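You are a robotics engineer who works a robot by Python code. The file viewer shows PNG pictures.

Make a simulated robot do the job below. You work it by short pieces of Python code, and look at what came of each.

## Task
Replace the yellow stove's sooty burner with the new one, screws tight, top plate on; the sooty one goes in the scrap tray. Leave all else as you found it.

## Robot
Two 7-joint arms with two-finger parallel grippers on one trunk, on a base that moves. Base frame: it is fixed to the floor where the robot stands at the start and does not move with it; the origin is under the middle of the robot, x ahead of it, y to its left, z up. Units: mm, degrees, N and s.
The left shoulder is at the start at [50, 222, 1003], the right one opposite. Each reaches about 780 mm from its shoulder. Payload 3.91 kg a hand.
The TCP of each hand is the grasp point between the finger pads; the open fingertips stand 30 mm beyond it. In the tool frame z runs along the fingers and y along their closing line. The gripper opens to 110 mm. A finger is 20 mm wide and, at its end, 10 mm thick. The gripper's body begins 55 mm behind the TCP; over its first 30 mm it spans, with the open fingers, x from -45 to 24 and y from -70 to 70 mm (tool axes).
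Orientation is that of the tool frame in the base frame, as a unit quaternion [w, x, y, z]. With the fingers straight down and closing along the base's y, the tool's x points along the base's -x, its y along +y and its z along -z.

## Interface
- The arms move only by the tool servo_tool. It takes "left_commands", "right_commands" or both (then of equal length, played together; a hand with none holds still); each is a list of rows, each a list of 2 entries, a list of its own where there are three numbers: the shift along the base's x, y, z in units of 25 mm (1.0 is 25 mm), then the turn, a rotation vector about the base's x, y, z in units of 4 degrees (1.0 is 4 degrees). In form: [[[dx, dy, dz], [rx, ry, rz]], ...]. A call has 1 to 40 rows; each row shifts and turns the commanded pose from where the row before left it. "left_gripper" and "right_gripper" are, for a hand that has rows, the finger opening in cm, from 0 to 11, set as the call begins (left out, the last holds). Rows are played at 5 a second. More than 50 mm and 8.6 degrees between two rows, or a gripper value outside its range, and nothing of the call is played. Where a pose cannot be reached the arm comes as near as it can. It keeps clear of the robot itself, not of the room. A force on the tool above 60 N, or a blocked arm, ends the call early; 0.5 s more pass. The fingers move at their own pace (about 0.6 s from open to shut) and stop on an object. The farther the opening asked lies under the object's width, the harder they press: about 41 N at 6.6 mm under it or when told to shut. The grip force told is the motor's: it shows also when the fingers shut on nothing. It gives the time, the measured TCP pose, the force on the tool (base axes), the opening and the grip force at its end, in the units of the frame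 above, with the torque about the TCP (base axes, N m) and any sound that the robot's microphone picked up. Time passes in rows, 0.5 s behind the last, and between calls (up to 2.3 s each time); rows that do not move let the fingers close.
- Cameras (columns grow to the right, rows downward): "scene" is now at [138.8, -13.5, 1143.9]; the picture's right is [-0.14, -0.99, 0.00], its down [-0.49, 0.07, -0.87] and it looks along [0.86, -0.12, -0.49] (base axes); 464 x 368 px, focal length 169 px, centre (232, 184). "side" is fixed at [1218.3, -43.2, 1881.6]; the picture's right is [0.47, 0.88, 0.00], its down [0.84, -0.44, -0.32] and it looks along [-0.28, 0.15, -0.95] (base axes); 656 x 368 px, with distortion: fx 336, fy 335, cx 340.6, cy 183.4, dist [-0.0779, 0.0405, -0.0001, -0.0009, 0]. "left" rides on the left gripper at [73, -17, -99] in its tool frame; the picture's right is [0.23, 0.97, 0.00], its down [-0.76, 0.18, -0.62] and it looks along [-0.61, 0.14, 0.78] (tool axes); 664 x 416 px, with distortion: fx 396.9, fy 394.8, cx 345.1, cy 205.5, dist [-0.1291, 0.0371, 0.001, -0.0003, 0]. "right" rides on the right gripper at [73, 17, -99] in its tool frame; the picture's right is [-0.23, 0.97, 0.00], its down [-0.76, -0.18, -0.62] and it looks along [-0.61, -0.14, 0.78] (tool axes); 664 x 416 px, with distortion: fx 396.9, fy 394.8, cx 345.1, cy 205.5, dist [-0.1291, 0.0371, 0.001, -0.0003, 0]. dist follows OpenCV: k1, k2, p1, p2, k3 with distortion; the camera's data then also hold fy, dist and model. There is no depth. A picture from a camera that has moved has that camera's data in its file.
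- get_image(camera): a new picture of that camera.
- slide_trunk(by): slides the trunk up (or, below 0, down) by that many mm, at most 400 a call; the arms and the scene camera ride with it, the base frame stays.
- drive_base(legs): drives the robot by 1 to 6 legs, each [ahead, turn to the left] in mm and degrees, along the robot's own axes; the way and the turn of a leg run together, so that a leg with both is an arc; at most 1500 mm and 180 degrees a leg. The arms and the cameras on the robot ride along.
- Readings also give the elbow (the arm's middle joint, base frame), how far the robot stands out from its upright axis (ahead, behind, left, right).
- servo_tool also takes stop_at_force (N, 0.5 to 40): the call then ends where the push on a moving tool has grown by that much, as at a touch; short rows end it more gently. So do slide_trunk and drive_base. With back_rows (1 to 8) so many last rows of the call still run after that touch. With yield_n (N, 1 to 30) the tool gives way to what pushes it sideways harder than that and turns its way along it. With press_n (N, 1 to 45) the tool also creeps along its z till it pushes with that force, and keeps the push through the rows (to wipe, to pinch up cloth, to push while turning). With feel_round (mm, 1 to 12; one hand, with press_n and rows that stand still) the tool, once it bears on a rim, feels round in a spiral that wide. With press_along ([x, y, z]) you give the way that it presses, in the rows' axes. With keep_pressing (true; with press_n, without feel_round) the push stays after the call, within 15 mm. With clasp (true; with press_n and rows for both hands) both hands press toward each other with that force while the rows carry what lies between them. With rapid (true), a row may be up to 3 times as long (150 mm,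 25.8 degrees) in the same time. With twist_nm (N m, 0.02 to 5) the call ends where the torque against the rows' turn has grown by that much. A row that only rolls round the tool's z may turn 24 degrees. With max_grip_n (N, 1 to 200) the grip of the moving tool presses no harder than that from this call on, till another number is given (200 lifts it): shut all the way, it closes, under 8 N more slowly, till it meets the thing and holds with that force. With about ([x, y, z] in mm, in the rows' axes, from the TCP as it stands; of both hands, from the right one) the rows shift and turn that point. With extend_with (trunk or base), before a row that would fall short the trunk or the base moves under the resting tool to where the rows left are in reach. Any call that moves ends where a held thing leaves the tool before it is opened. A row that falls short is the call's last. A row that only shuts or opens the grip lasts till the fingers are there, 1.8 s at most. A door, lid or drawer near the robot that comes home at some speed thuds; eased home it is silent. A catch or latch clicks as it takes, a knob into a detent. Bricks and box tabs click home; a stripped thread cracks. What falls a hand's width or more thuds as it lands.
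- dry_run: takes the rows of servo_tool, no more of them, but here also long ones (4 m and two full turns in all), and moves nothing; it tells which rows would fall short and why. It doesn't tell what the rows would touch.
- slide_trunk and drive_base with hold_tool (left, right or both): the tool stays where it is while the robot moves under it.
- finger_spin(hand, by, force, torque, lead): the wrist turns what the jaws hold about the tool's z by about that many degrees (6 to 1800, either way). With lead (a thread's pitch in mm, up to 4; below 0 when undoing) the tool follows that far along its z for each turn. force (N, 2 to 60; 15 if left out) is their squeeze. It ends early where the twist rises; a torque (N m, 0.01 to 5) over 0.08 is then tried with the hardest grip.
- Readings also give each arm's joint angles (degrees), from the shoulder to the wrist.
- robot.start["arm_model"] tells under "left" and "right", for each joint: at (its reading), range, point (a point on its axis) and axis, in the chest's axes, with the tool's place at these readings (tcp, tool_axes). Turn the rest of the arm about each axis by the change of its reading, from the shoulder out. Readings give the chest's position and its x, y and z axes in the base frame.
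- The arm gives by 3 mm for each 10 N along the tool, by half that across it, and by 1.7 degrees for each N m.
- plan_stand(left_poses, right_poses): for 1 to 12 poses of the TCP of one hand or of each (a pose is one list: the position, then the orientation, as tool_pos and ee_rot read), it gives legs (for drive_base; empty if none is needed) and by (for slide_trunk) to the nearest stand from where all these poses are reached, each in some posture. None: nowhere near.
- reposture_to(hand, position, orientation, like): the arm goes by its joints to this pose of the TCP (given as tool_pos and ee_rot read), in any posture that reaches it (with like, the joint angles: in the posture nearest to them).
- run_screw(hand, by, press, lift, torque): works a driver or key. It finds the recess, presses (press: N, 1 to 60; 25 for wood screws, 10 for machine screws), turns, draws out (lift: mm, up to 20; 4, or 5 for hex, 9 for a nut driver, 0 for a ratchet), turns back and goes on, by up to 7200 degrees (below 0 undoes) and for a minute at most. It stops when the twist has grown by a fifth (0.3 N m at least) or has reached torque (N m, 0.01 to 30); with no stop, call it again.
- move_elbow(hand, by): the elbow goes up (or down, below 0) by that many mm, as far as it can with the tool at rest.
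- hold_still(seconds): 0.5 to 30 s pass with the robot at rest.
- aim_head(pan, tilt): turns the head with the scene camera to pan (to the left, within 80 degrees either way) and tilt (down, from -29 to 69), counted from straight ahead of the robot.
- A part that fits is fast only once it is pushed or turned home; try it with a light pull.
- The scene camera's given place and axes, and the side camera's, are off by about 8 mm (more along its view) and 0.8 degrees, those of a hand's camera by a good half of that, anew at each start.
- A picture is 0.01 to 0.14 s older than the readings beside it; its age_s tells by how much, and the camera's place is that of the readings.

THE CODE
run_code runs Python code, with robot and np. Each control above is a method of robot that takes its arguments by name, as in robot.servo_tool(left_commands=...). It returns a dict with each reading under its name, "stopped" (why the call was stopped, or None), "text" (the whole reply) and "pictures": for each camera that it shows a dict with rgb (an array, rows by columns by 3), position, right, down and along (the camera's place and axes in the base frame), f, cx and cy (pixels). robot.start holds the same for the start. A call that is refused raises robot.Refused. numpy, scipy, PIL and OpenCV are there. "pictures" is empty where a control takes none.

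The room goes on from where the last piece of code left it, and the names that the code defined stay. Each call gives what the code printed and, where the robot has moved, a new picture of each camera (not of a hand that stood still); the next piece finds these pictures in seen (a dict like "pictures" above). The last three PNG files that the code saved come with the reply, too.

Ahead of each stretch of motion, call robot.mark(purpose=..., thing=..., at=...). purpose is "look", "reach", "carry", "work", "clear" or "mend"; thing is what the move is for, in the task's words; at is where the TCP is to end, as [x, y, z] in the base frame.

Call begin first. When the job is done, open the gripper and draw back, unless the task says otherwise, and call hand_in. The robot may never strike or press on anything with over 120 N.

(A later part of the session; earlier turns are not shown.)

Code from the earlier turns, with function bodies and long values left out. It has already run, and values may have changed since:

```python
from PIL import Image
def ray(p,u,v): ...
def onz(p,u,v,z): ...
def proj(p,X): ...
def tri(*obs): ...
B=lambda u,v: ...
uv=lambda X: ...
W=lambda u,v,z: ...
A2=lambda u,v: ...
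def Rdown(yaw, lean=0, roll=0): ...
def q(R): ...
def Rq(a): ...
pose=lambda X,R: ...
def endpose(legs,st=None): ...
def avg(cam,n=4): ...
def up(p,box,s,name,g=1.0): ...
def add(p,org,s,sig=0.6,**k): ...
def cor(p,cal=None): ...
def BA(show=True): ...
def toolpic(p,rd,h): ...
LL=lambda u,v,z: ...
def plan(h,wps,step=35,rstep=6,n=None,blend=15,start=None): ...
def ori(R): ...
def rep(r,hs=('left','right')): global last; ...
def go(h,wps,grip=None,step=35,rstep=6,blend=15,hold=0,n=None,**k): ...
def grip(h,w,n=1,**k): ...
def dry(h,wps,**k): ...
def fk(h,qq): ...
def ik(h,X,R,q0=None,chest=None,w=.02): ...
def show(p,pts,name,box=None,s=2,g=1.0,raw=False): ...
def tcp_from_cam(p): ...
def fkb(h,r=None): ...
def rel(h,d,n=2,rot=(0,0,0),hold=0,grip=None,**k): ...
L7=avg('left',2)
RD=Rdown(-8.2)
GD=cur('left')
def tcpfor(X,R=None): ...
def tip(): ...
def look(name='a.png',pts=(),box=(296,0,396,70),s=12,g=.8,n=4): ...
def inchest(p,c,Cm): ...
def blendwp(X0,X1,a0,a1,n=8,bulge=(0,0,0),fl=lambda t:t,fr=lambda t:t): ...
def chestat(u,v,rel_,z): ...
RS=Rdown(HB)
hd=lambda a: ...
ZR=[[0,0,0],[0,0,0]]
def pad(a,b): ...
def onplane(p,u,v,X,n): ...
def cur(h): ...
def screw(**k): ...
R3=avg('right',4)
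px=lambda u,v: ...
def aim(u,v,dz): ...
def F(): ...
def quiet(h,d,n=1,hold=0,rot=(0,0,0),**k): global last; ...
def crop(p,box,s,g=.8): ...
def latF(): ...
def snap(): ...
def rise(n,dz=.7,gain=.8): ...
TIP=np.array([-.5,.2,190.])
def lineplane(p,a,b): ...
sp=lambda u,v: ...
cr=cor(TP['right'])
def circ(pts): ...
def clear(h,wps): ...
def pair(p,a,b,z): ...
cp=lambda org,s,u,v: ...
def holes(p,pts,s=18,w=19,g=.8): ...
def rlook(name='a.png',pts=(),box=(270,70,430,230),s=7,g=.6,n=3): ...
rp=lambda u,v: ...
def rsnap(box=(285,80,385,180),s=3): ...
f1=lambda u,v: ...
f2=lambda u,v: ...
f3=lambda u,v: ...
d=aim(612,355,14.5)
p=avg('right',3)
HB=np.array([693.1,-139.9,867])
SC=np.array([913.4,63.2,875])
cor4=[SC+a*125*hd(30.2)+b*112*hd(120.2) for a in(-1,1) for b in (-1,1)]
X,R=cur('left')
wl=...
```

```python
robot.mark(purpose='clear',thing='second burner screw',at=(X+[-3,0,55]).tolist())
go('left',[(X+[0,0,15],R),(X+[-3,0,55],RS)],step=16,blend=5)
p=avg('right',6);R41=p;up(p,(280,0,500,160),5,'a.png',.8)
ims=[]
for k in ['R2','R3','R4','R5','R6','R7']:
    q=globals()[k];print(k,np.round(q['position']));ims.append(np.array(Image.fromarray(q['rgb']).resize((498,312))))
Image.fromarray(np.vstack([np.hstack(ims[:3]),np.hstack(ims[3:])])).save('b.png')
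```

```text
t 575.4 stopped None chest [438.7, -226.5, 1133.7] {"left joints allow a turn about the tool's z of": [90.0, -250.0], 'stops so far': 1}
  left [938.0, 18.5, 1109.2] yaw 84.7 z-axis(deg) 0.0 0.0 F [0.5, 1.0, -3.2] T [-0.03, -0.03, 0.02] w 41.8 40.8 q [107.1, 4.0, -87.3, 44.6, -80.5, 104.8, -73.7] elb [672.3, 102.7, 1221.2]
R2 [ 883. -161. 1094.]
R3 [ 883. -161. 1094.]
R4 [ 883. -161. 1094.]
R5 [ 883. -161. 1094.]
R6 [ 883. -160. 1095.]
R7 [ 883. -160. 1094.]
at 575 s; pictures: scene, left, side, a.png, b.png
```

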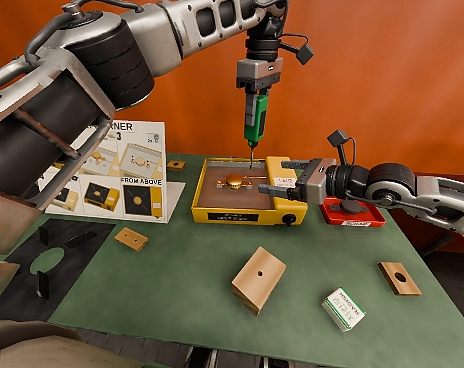

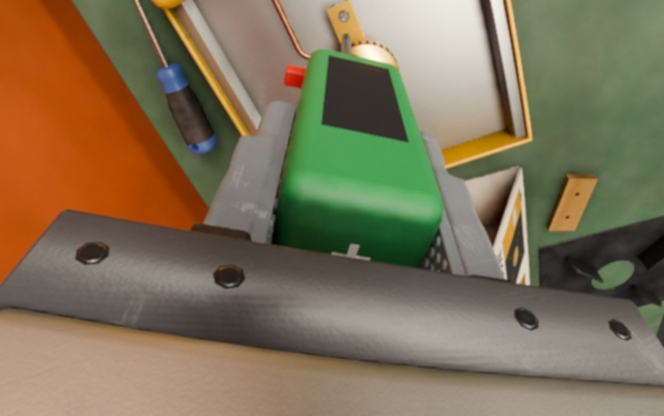

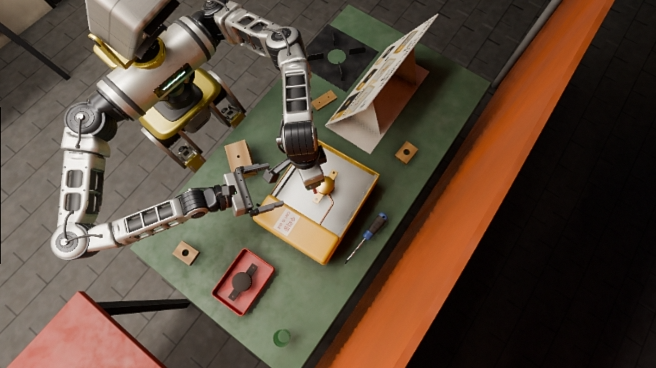

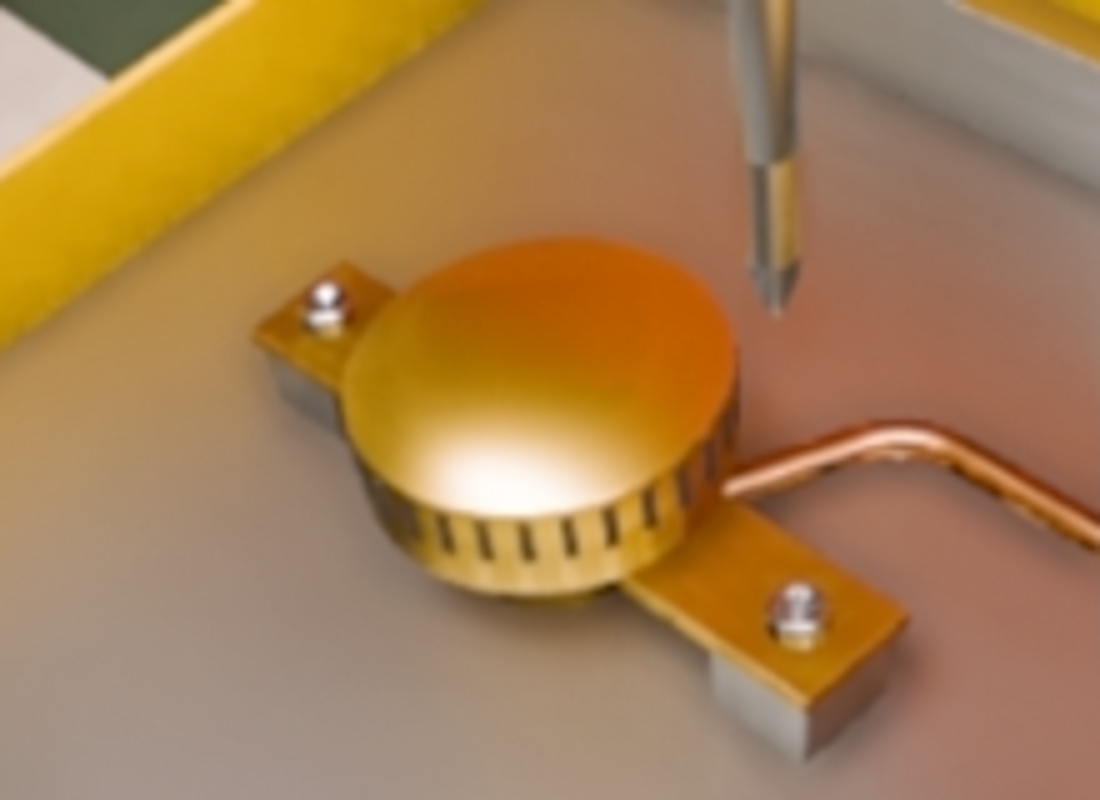

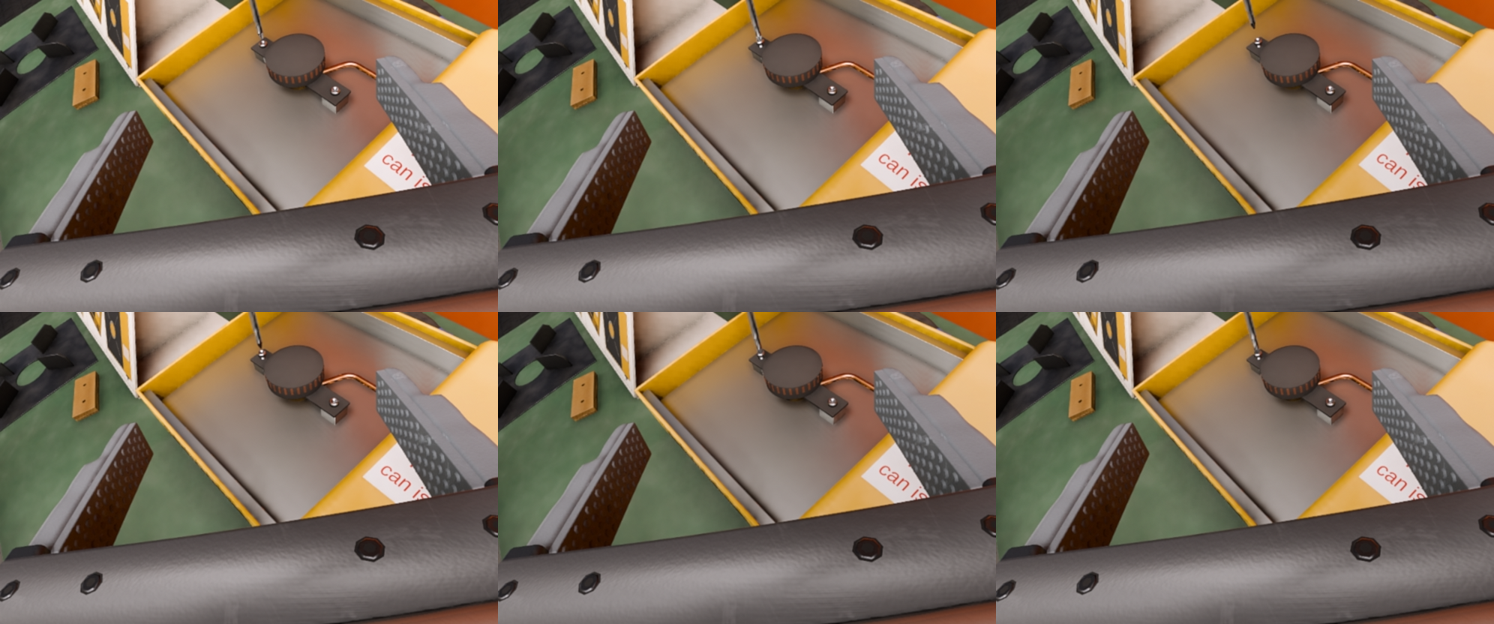

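```python
a=crop(R3,(416,95,476,155),10,.6);b=crop(R41,(410,97,470,157),10,.8)
Image.fromarray(np.hstack([np.array(a),np.array(b)])).save('a.png')
pc=avg('scene',6);up(pc,(195,160,275,210),12,'b.png',.8)
```

```text
at 575 s; pictures: a.png, b.png
```

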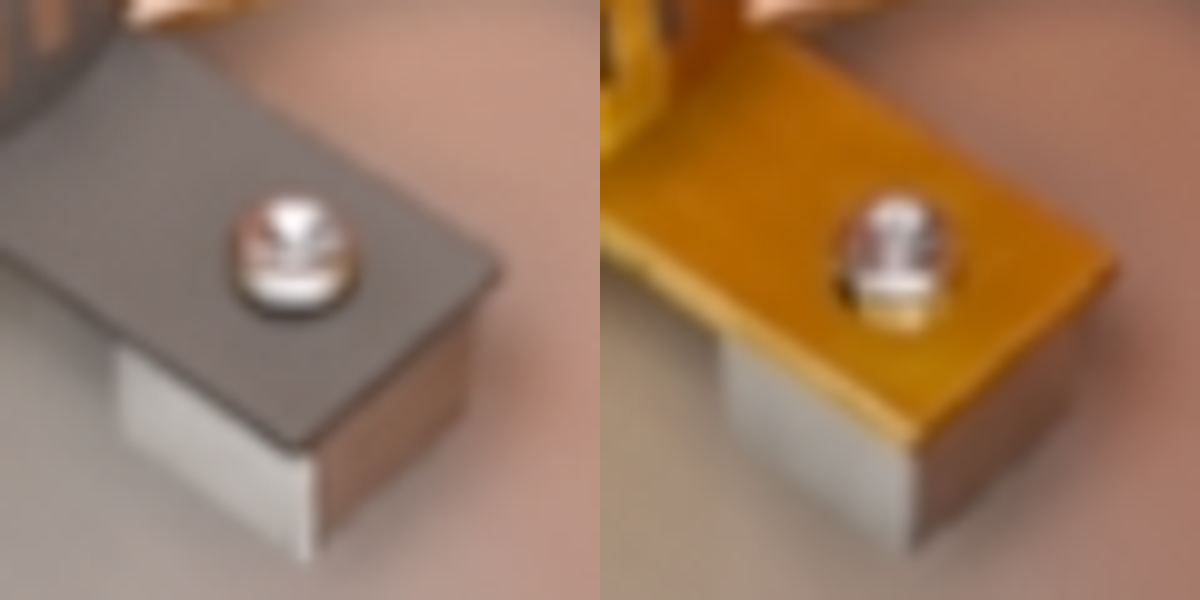

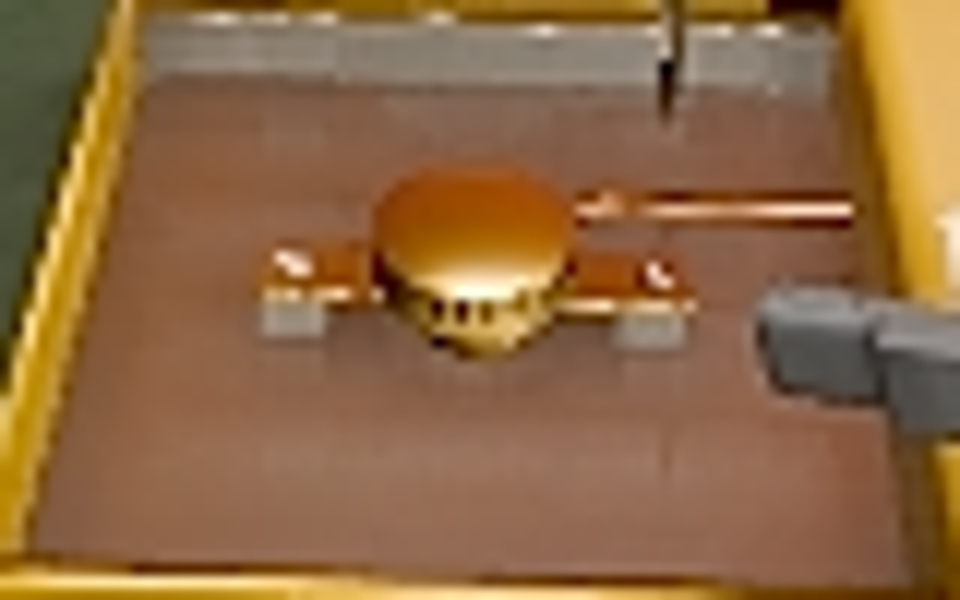

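```python
robot.mark(purpose='carry',thing='electric screwdriver',at=[693,-140,995])
XP=np.array([835,-330,1010.]);RP=Rdown(95,86,180)
wl=[(W(640,-400,1112),Rdown(25)),(tcpfor(HB+[0,0,40],RD),RD),(tcpfor(HB+[0,0,18],RD),RD)]
rl_=[ZR]*2+plan('left',wl,step=26,rstep=6);rr_=plan('right',[(XP,RP)],step=32);rr_+=[ZR]*(len(rl_)-len(rr_));print(len(rl_))
rep(robot.servo_tool(left_commands=rl_,right_commands=rr_));print(tip())
pl=look('a.png');p=avg('right',3);pc=avg('scene',3)
show(p,[HB,tip()],'b.png',(160,100,330,250),6,.8);show(pc,[HB,tip()],'c.png',(220,230,300,310),10,.8)
```

```text
21
t 580.1 stopped None chest [438.6, -226.6, 1134.1] {"left joints allow a turn about the tool's z of": [70.0, -280.0], "right joints allow a turn about the tool's z of": [340.0, -50.0], 'stops so far': 1}
  left [691.1, -139.6, 1074.6] yaw -7.9 z-axis(deg) -0.0 -0.1 F [1.2, -0.5, -2.1] T [-0.01, 0.04, 0.01] w 41.8 41.0 q [108.7, 13.4, -78.9, 116.4, -66.8, 95.0, -102.9] elb [648.5, 142.0, 1230.9]
  right [834.5, -329.7, 1011.9] yaw -85.2 z-axis(deg) -4.7 83.7 F [0.2, 0.4, 0.0] T [0.0, 0.02, 0.02] w 109.9 0.1 q [22.1, 98.9, -51.0, 121.0, 12.2, 50.4, -124.5] elb [666.4, -692.9, 1167.2]
[ 691.5 -139.9  884.6]
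at 580 s; pictures: scene, right, left, side, a.png, b.png, c.png
```

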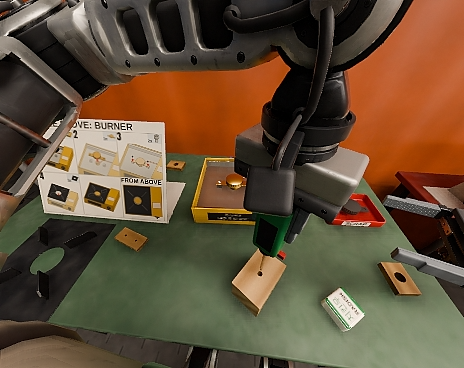

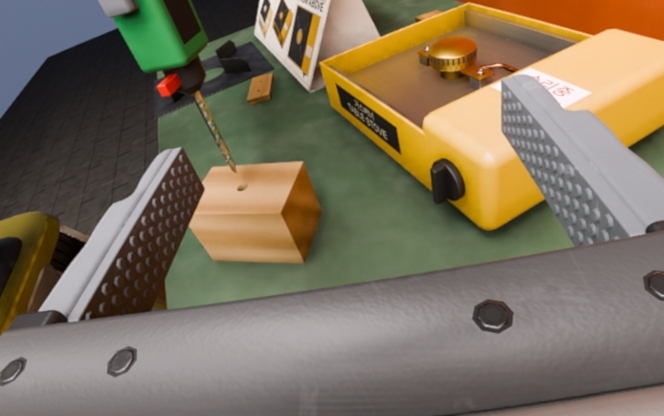

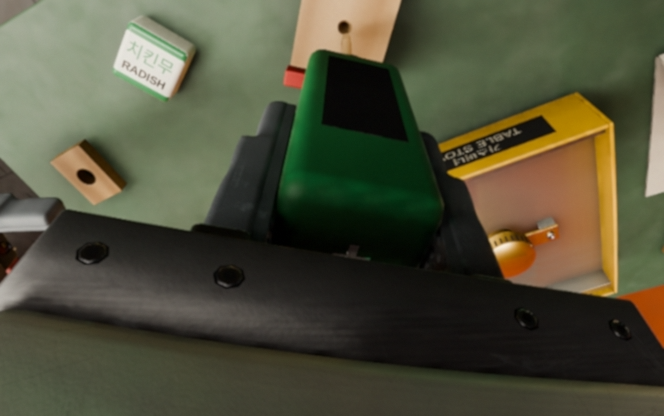

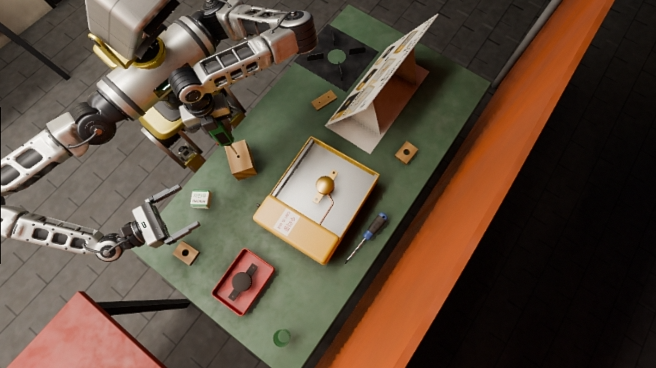

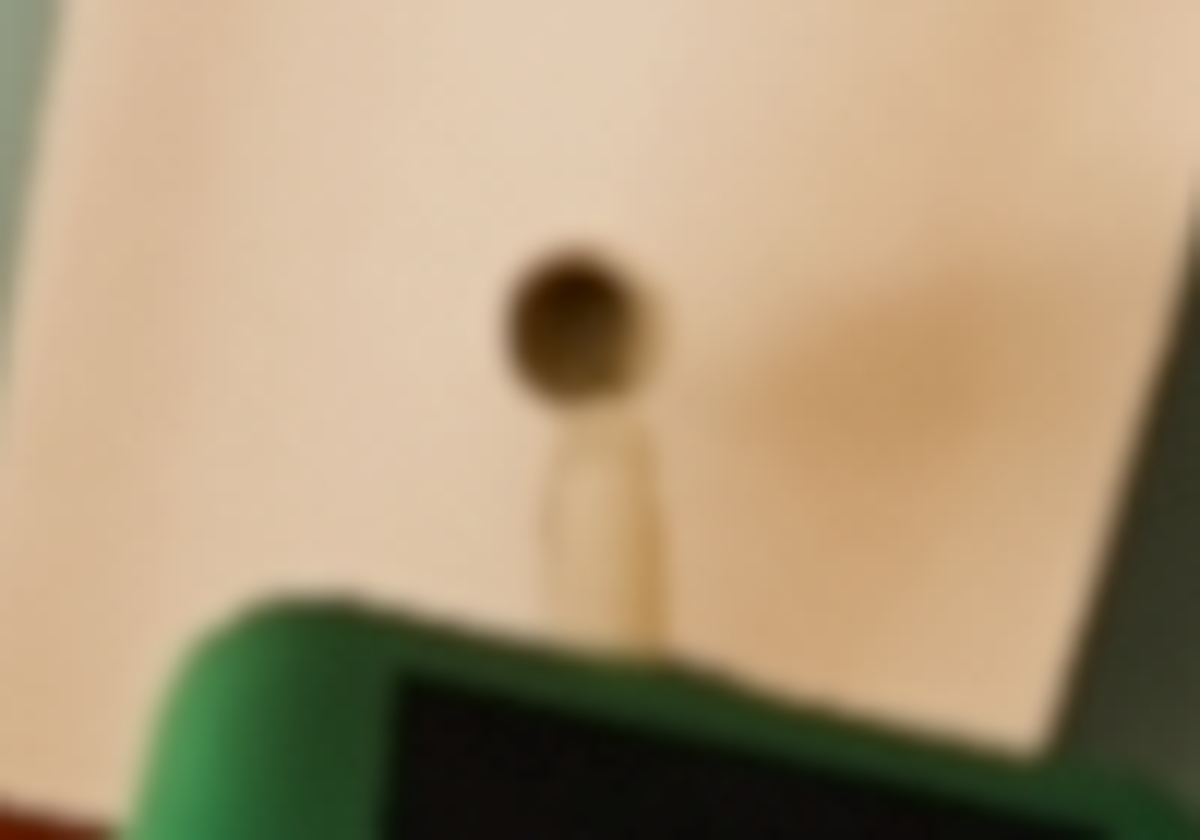

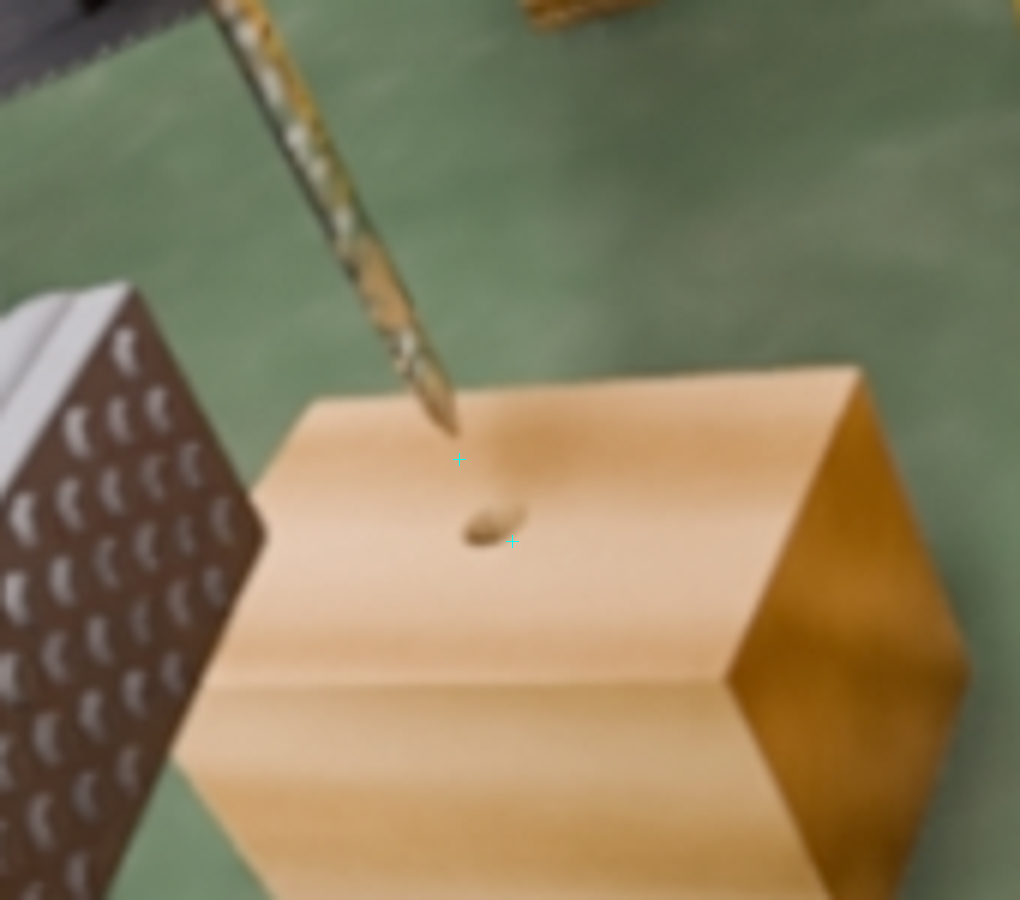

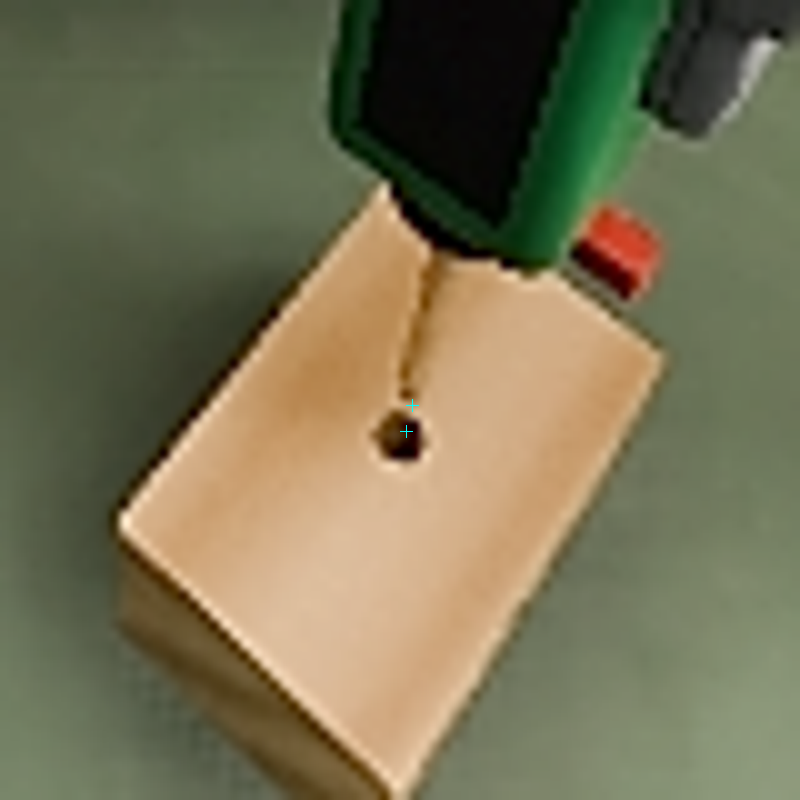

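```python
d=aim(582,328,19.6);print(d,tip()+d)
quiet('left',[d[0],d[1],-14],n=3,hold=2);print(tip())
pl=look('a.png');p=avg('right',3)
show(p,[],'b.png',(160,100,330,250),6,.8)
```

```text
[ -0.5  -1.6 -19.6] [ 691.  -141.5  865. ]
581.2 [-0.52, -1.6, -14.0] [689.8, -141.9, 1062.1] Fm [-0.04, -0.33, -3.33] T [-0.01, 0.03, 0.07]  
[ 690.5 -141.8  871.1]
at 581 s; pictures: scene, left, side, a.png, b.png
```

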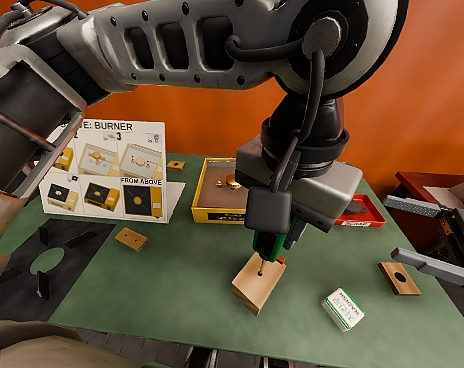

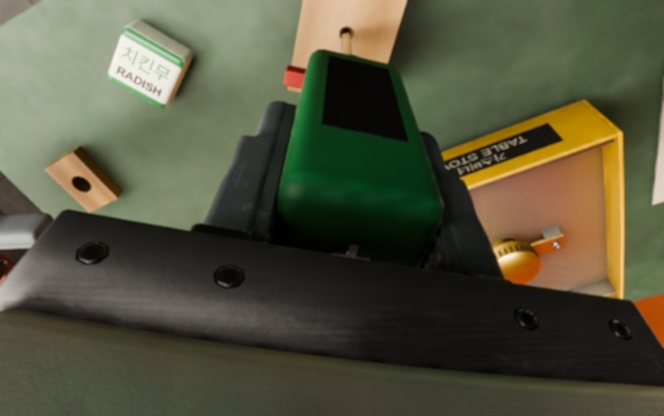

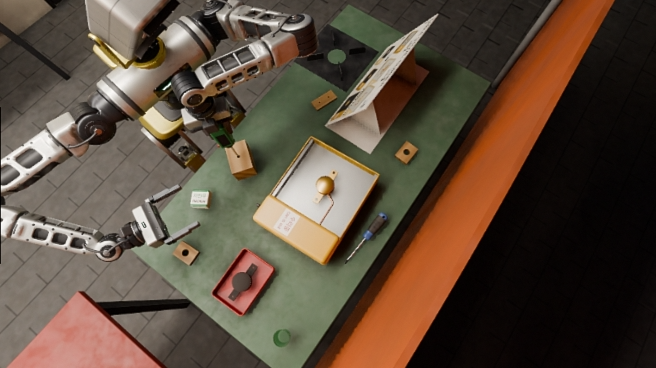

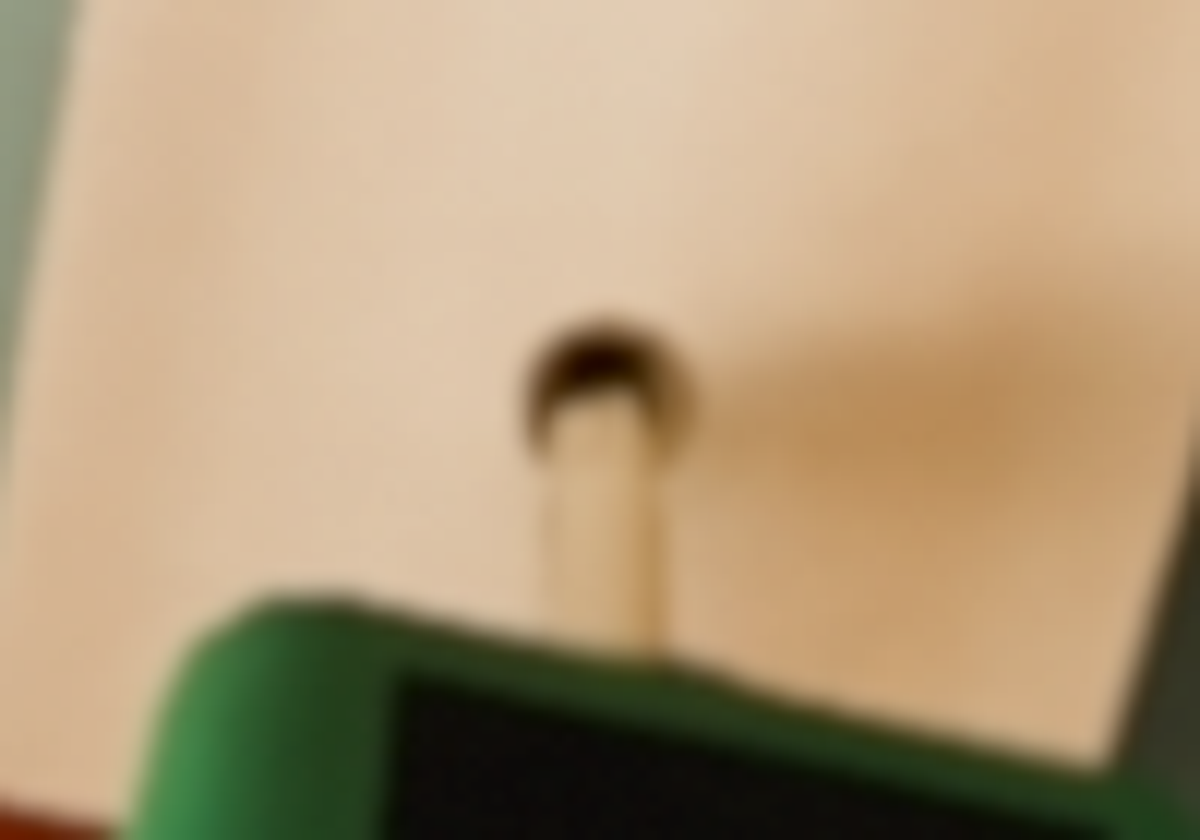

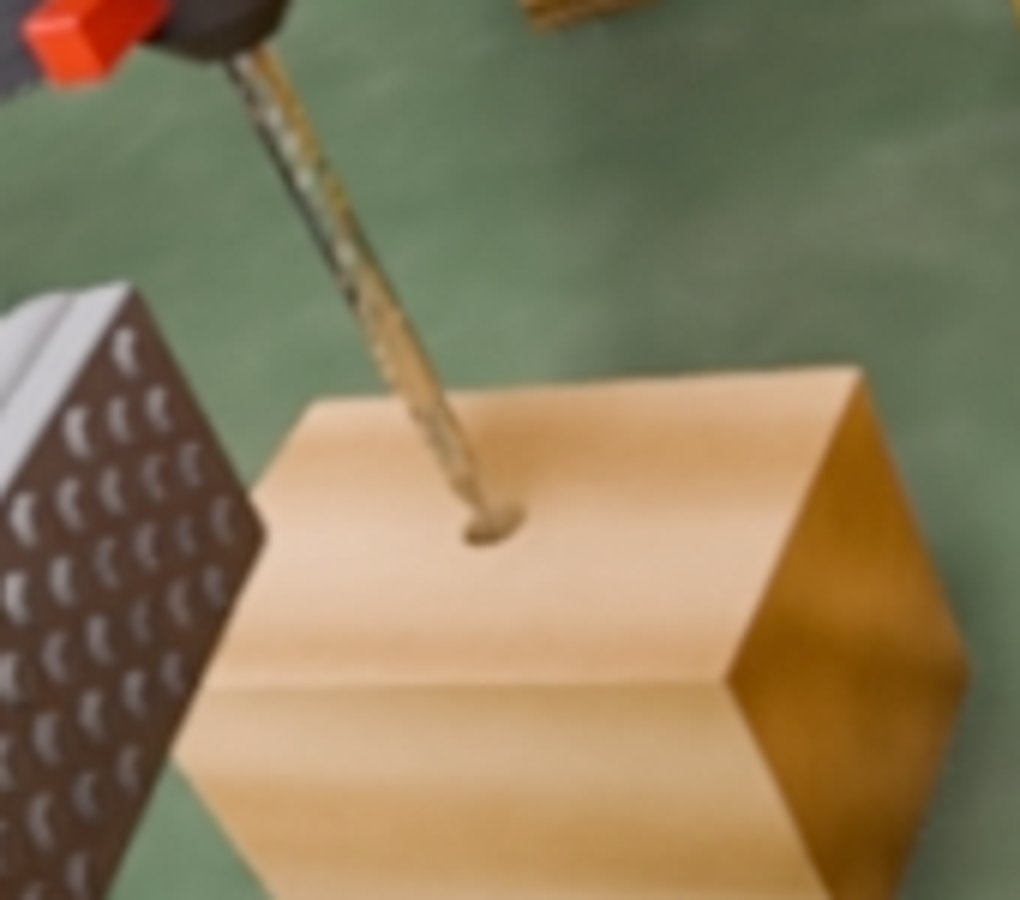

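```python
rows=[[[0.1/25 if i<4 else 0,0,-z/25],[0,0,0]] for i,z in enumerate([4]*2+[5]*10+[3,2,2,2,2,2,2])]
rep(robot.servo_tool(left_commands=rows,stop_at_force=4),('left',))
p=avg('right',3);up(p,(100,0,400,280),3.5,'a.png',.8)
```

```text
t 585.4 stopped stopped in row 19 (left hand): the force on the tool changed by as much as was asked; the commanded pose now lies on the row's line, as far along as the tool got chest [438.6, -226.6, 1134.0] {"left joints allow a turn about the tool's z of": [70.0, -310.0], 'stops so far': 1, 'stopped in row 19 (left hand)': "the force on the tool changed by as much as was asked; the commanded pose now lies on the row's line, as far along as the tool got"}
  left [690.9, -140.0, 994.1] yaw -7.9 z-axis(deg) 0.1 -0.1 F [-0.2, -0.8, -2.1] T [0.01, -0.01, -0.02] w 41.8 41.1 q [100.5, 12.8, -88.0, 121.4, -79.1, 88.3, -100.1] elb [661.1, 144.0, 1189.5]
at 585 s; pictures: scene, left, side, a.png
```

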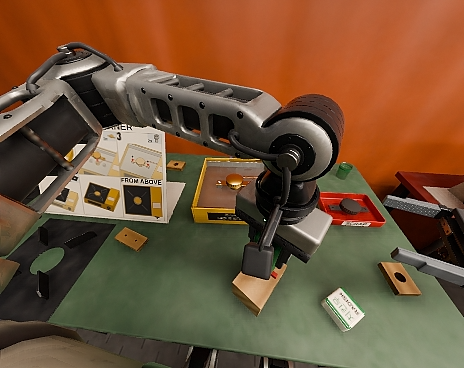

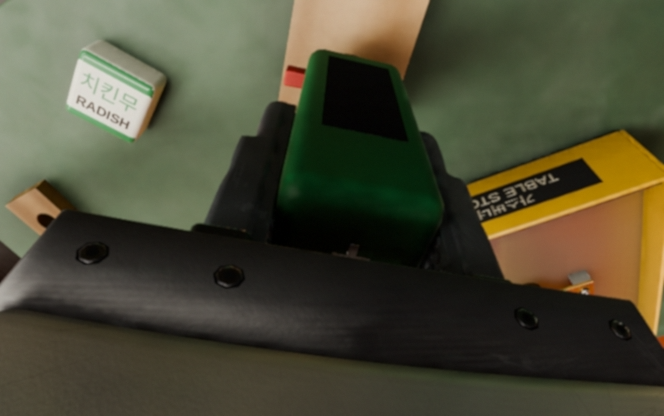

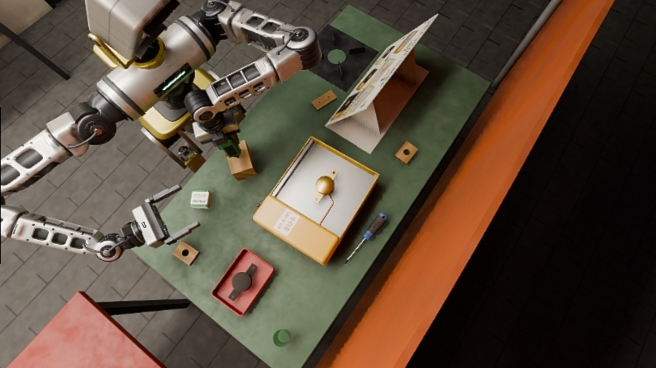

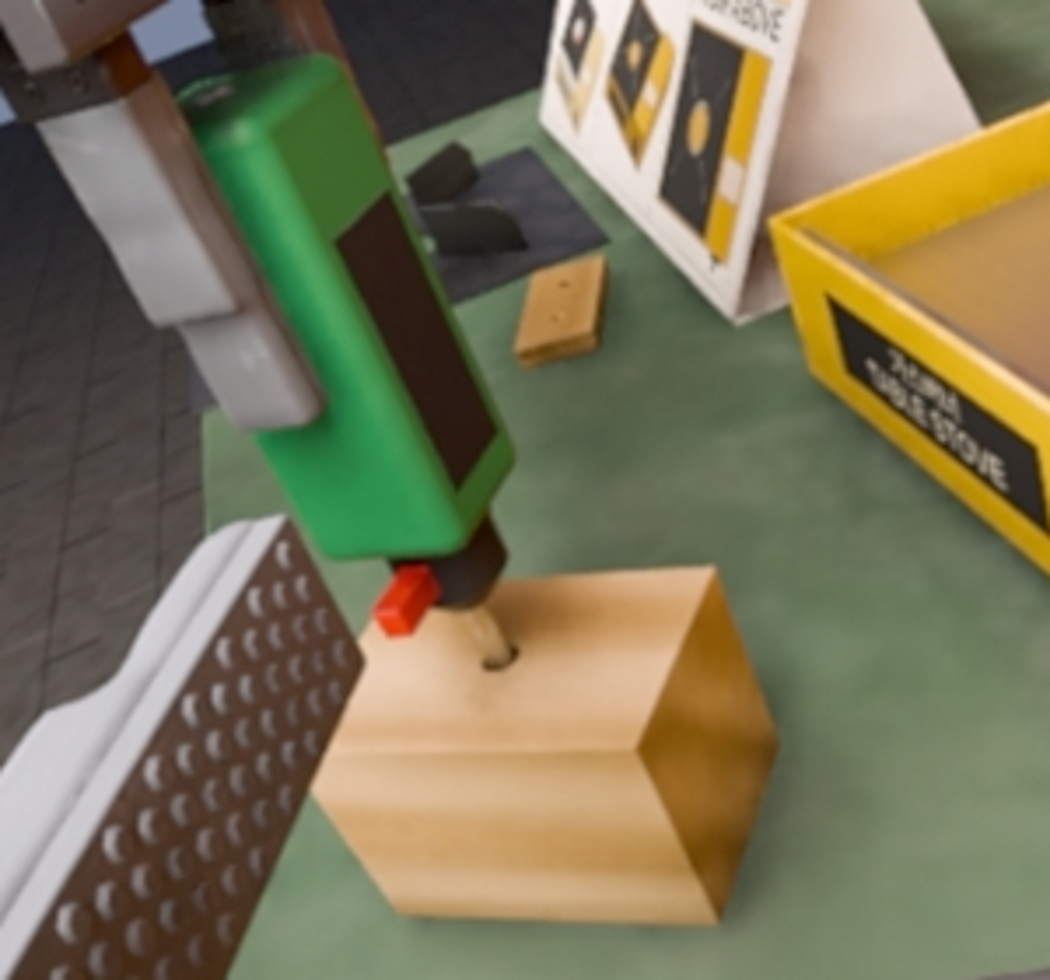

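```python
robot.mark(purpose='clear',thing='electric screwdriver',at=[691,-140,1084])
rows=[ZR]*3+[[[0,0,z/25],[0,0,0]] for z in (6,14,22,24,16,8)]
rep(robot.servo_tool(left_commands=rows,left_gripper=7.2),('left',))
p=avg('right',3);up(p,(100,0,400,280),3,'a.png',.8)
ims=[]
for k in ['L3','L4','L6','L7']:
    q=globals()[k];Xq,Rq_=tcp_from_cam(q);print(k,np.round(Xq,1),ori(Rq_));ims.append((255*(q['rgb']/255.)**.7).astype(np.uint8))
Image.fromarray(np.vstack([np.hstack(ims[:2]),np.hstack(ims[2:])])).save('b.png')
ps=avg('side',4);up(ps,(270,0,450,130),6,'c.png',.7)
```

```text
t 587.8 stopped None chest [438.4, -226.6, 1134.1] {"left joints allow a turn about the tool's z of": [70.0, -270.0], 'stops so far': 1}
  left [691.9, -142.2, 1081.5] yaw -7.9 z-axis(deg) 0.1 -0.1 F [0.5, 0.4, 0.2] T [0.0, -0.01, -0.02] w 71.8 0.1 q [108.2, 12.3, -77.3, 115.3, -66.7, 96.6, -102.3] elb [655.5, 140.1, 1231.2]
L3 [900.1   7.  900.1] yaw 75.8 z-axis(deg) 0.3 0.0
L4 [896.4   8.1 901.3] yaw 75.3 z-axis(deg) 0.2 0.1
L6 [425.8 296.7 830.4] yaw 72.0 z-axis(deg) 0.1 0.4
L7 [426.1 297.  830.4] yaw 72.0 z-axis(deg) 0.1 0.4
at 588 s; pictures: scene, left, side, a.png, b.png, c.png
```

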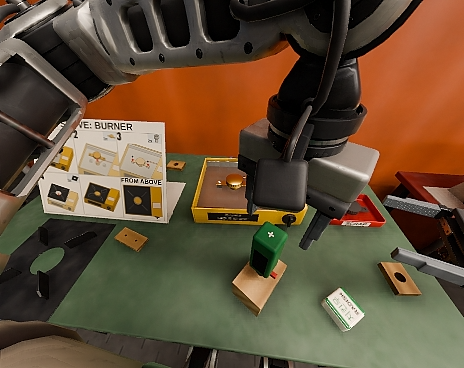

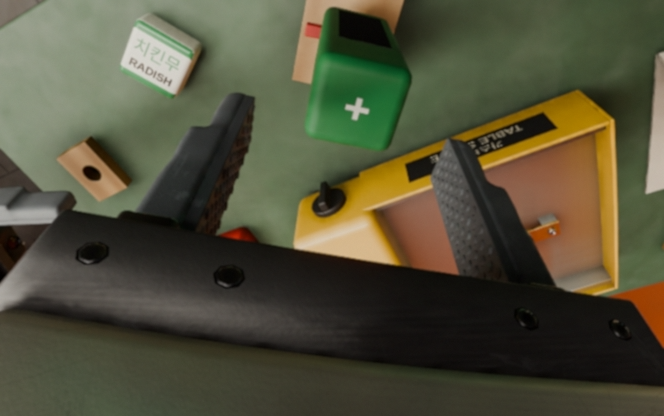

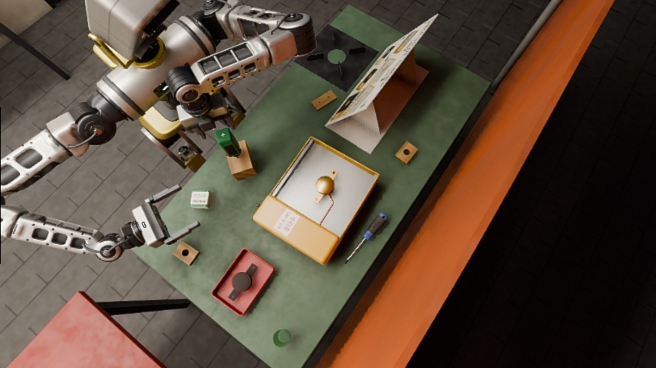

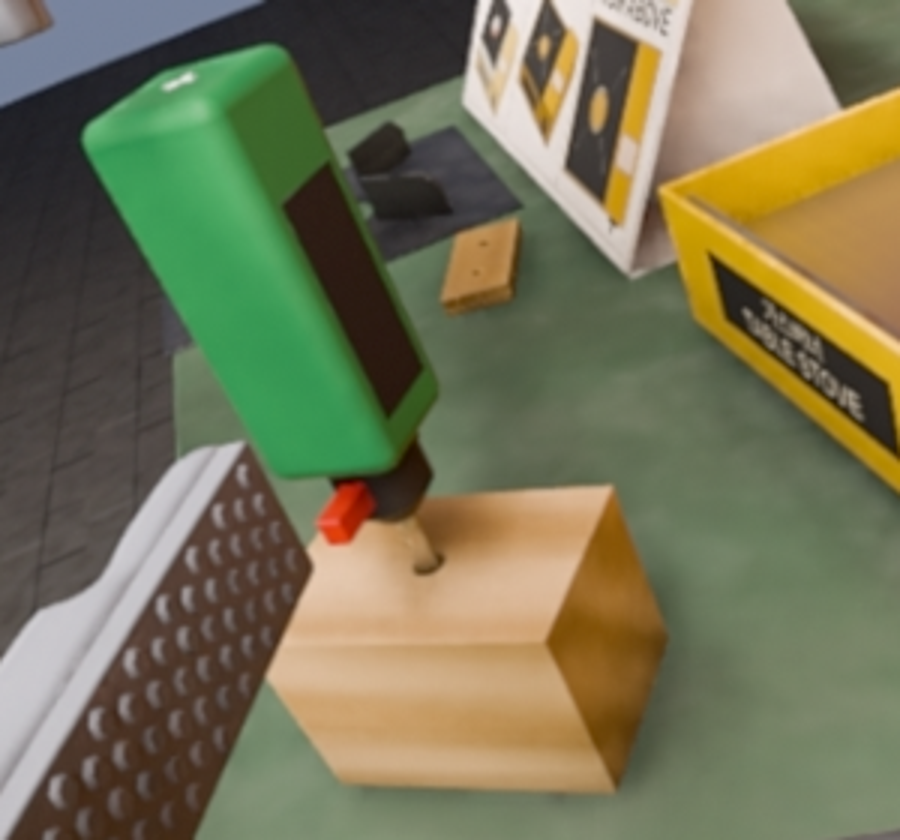

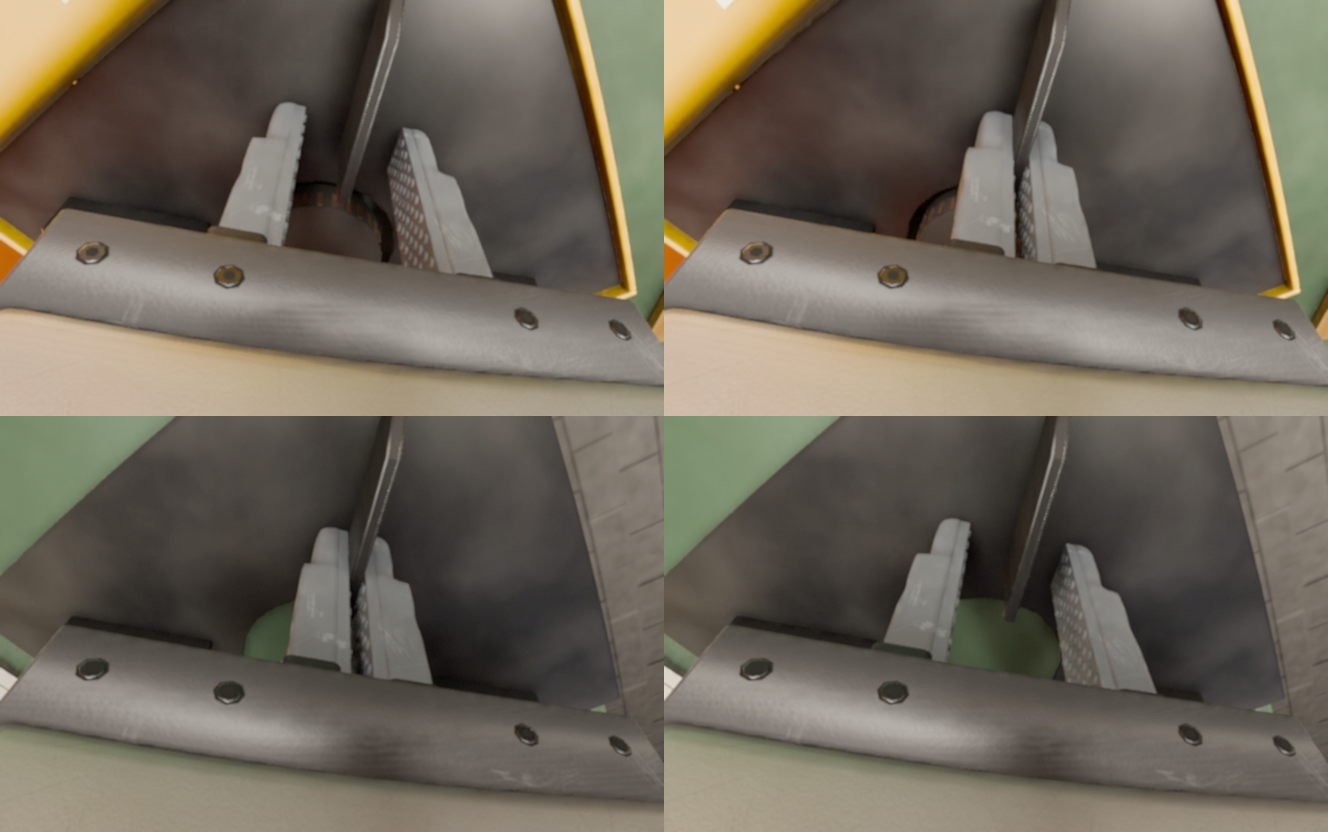

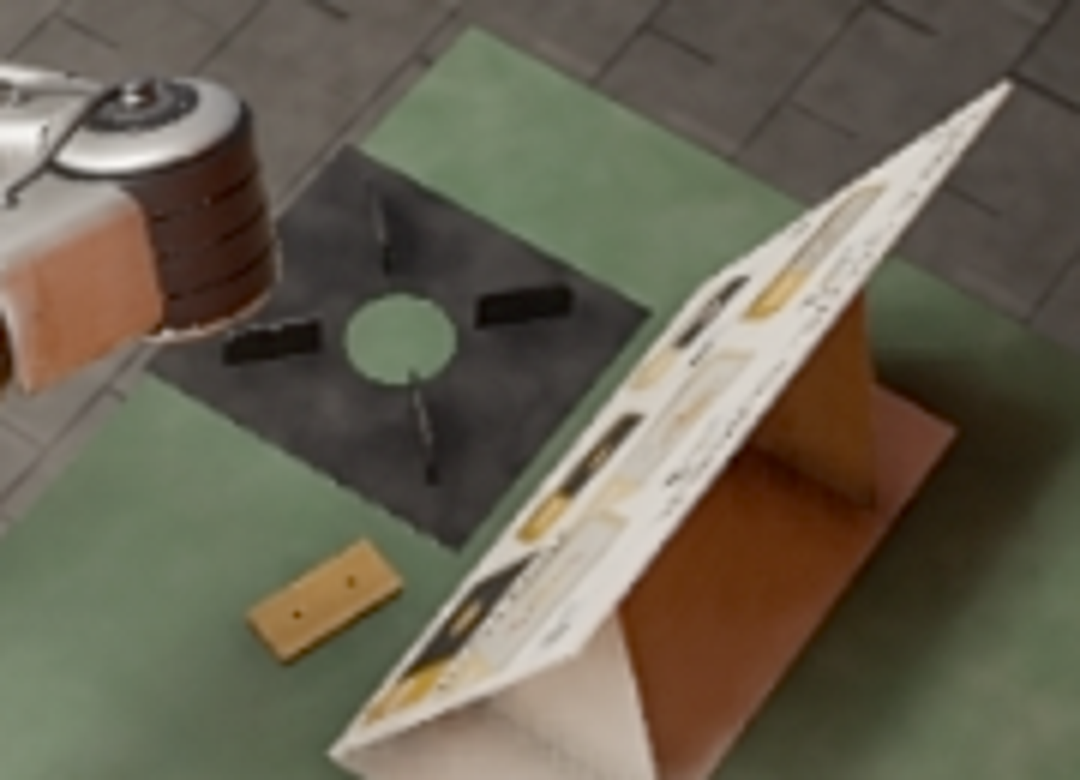

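```python
G2=np.array([425.9,296.8,831.]);R2_=Rdown(72)
wl=[(W(548,-330,1084),Rdown(10)),(W(530,-60,1020),Rdown(55)),(G2+[0,0,90],R2_),(G2+[0,0,42],R2_)]
r=robot.dry_run(left_commands=plan('left',wl,n=40));print(r['text']);clear('left',wl)
if 'every row' in r['text']:
    robot.mark(purpose='reach',thing='top plate',at=G2.tolist())
    go('left',wl,grip=3.5,step=34)
    X,R=cur('left');print(X)
    pl=avg('left',3);LA=pl
    c7=cor(L7)
    pts=[onz(c7,*a,801) for a in [(340,184),(380,205),(392,235),(300,186),(100,62),(30,130),(570,80),(598,180),(620,288)]]
    show(L7,pts,'a.png',None,1.6,.7);show(pl,pts,'b.png',None,1.6,.7)
```

```text
left hand would fall short: row 16, 17, 18, 19, 21, 23 (row 16: joint 4 at its end (1 is at the shoulder); short by 16.0 mm and 3.0 degrees; another posture of the arm reaches the last pose; with extend_with the robot looks for a place from which the rows are in reach)
[144.8 213.6 206.3 315.2 -14.2]
at 588 s; pictures: scene, side
```

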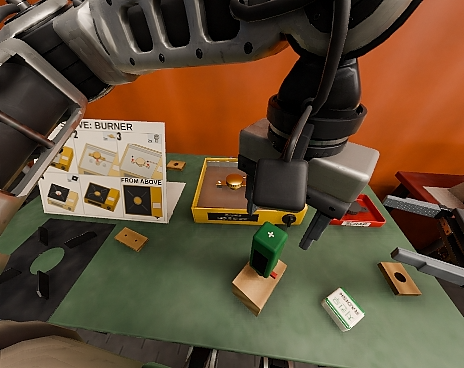

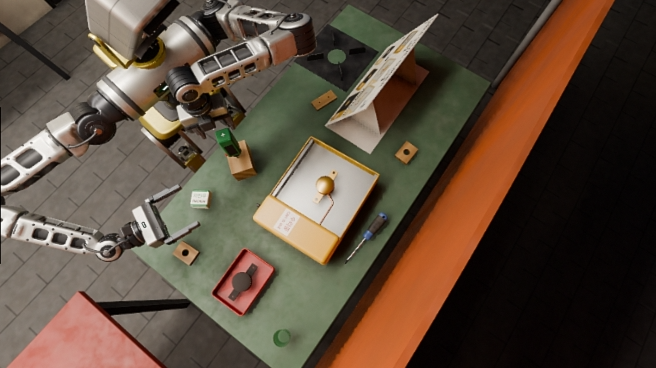

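```python
wl=[(W(590,-320,1084),Rdown(12)),(W(575,-100,1025),Rdown(50)),(G2+[0,0,95],R2_),(G2+[0,0,42],R2_)]
r=robot.dry_run(left_commands=plan('left',wl,n=40));print(r['text']);clear('left',wl)
if 'every row' in r['text']:
    robot.mark(purpose='reach',thing='top plate',at=G2.tolist())
    go('left',wl,grip=3.5,step=34)
    X,R=cur('left');print(X)
    pl=avg('left',3);LA=pl
    c7=cor(L7)
    pts=[onz(c7,*a,801) for a in [(340,184),(380,205),(392,235),(300,186),(100,62),(30,130),(570,80),(598,180),(620,288)]]
    show(L7,pts,'a.png',None,1.6,.7);show(pl,pts,'b.png',None,1.6,.7)
```

```text
every row is in reach
[144.8 212.9 175.6 314.6  -0. ]
t 592.5 stopped None chest [438.7, -225.4, 1135.4] {"left joints allow a turn about the tool's z of": [40.0, -310.0], 'stops so far': 1}
  left [425.4, 296.4, 874.4] yaw 71.6 z-axis(deg) -0.4 -0.0 F [-0.1, 0.2, -0.5] T [0.0, 0.0, 0.02] w 35.0 0.1 q [95.1, 126.4, -107.4, 125.0, -100.3, 81.2, -129.2] elb [167.0, 178.0, 1115.0]
[425.3 296.6 875.1]
at 592 s; pictures: scene, left, side, a.png, b.png
```

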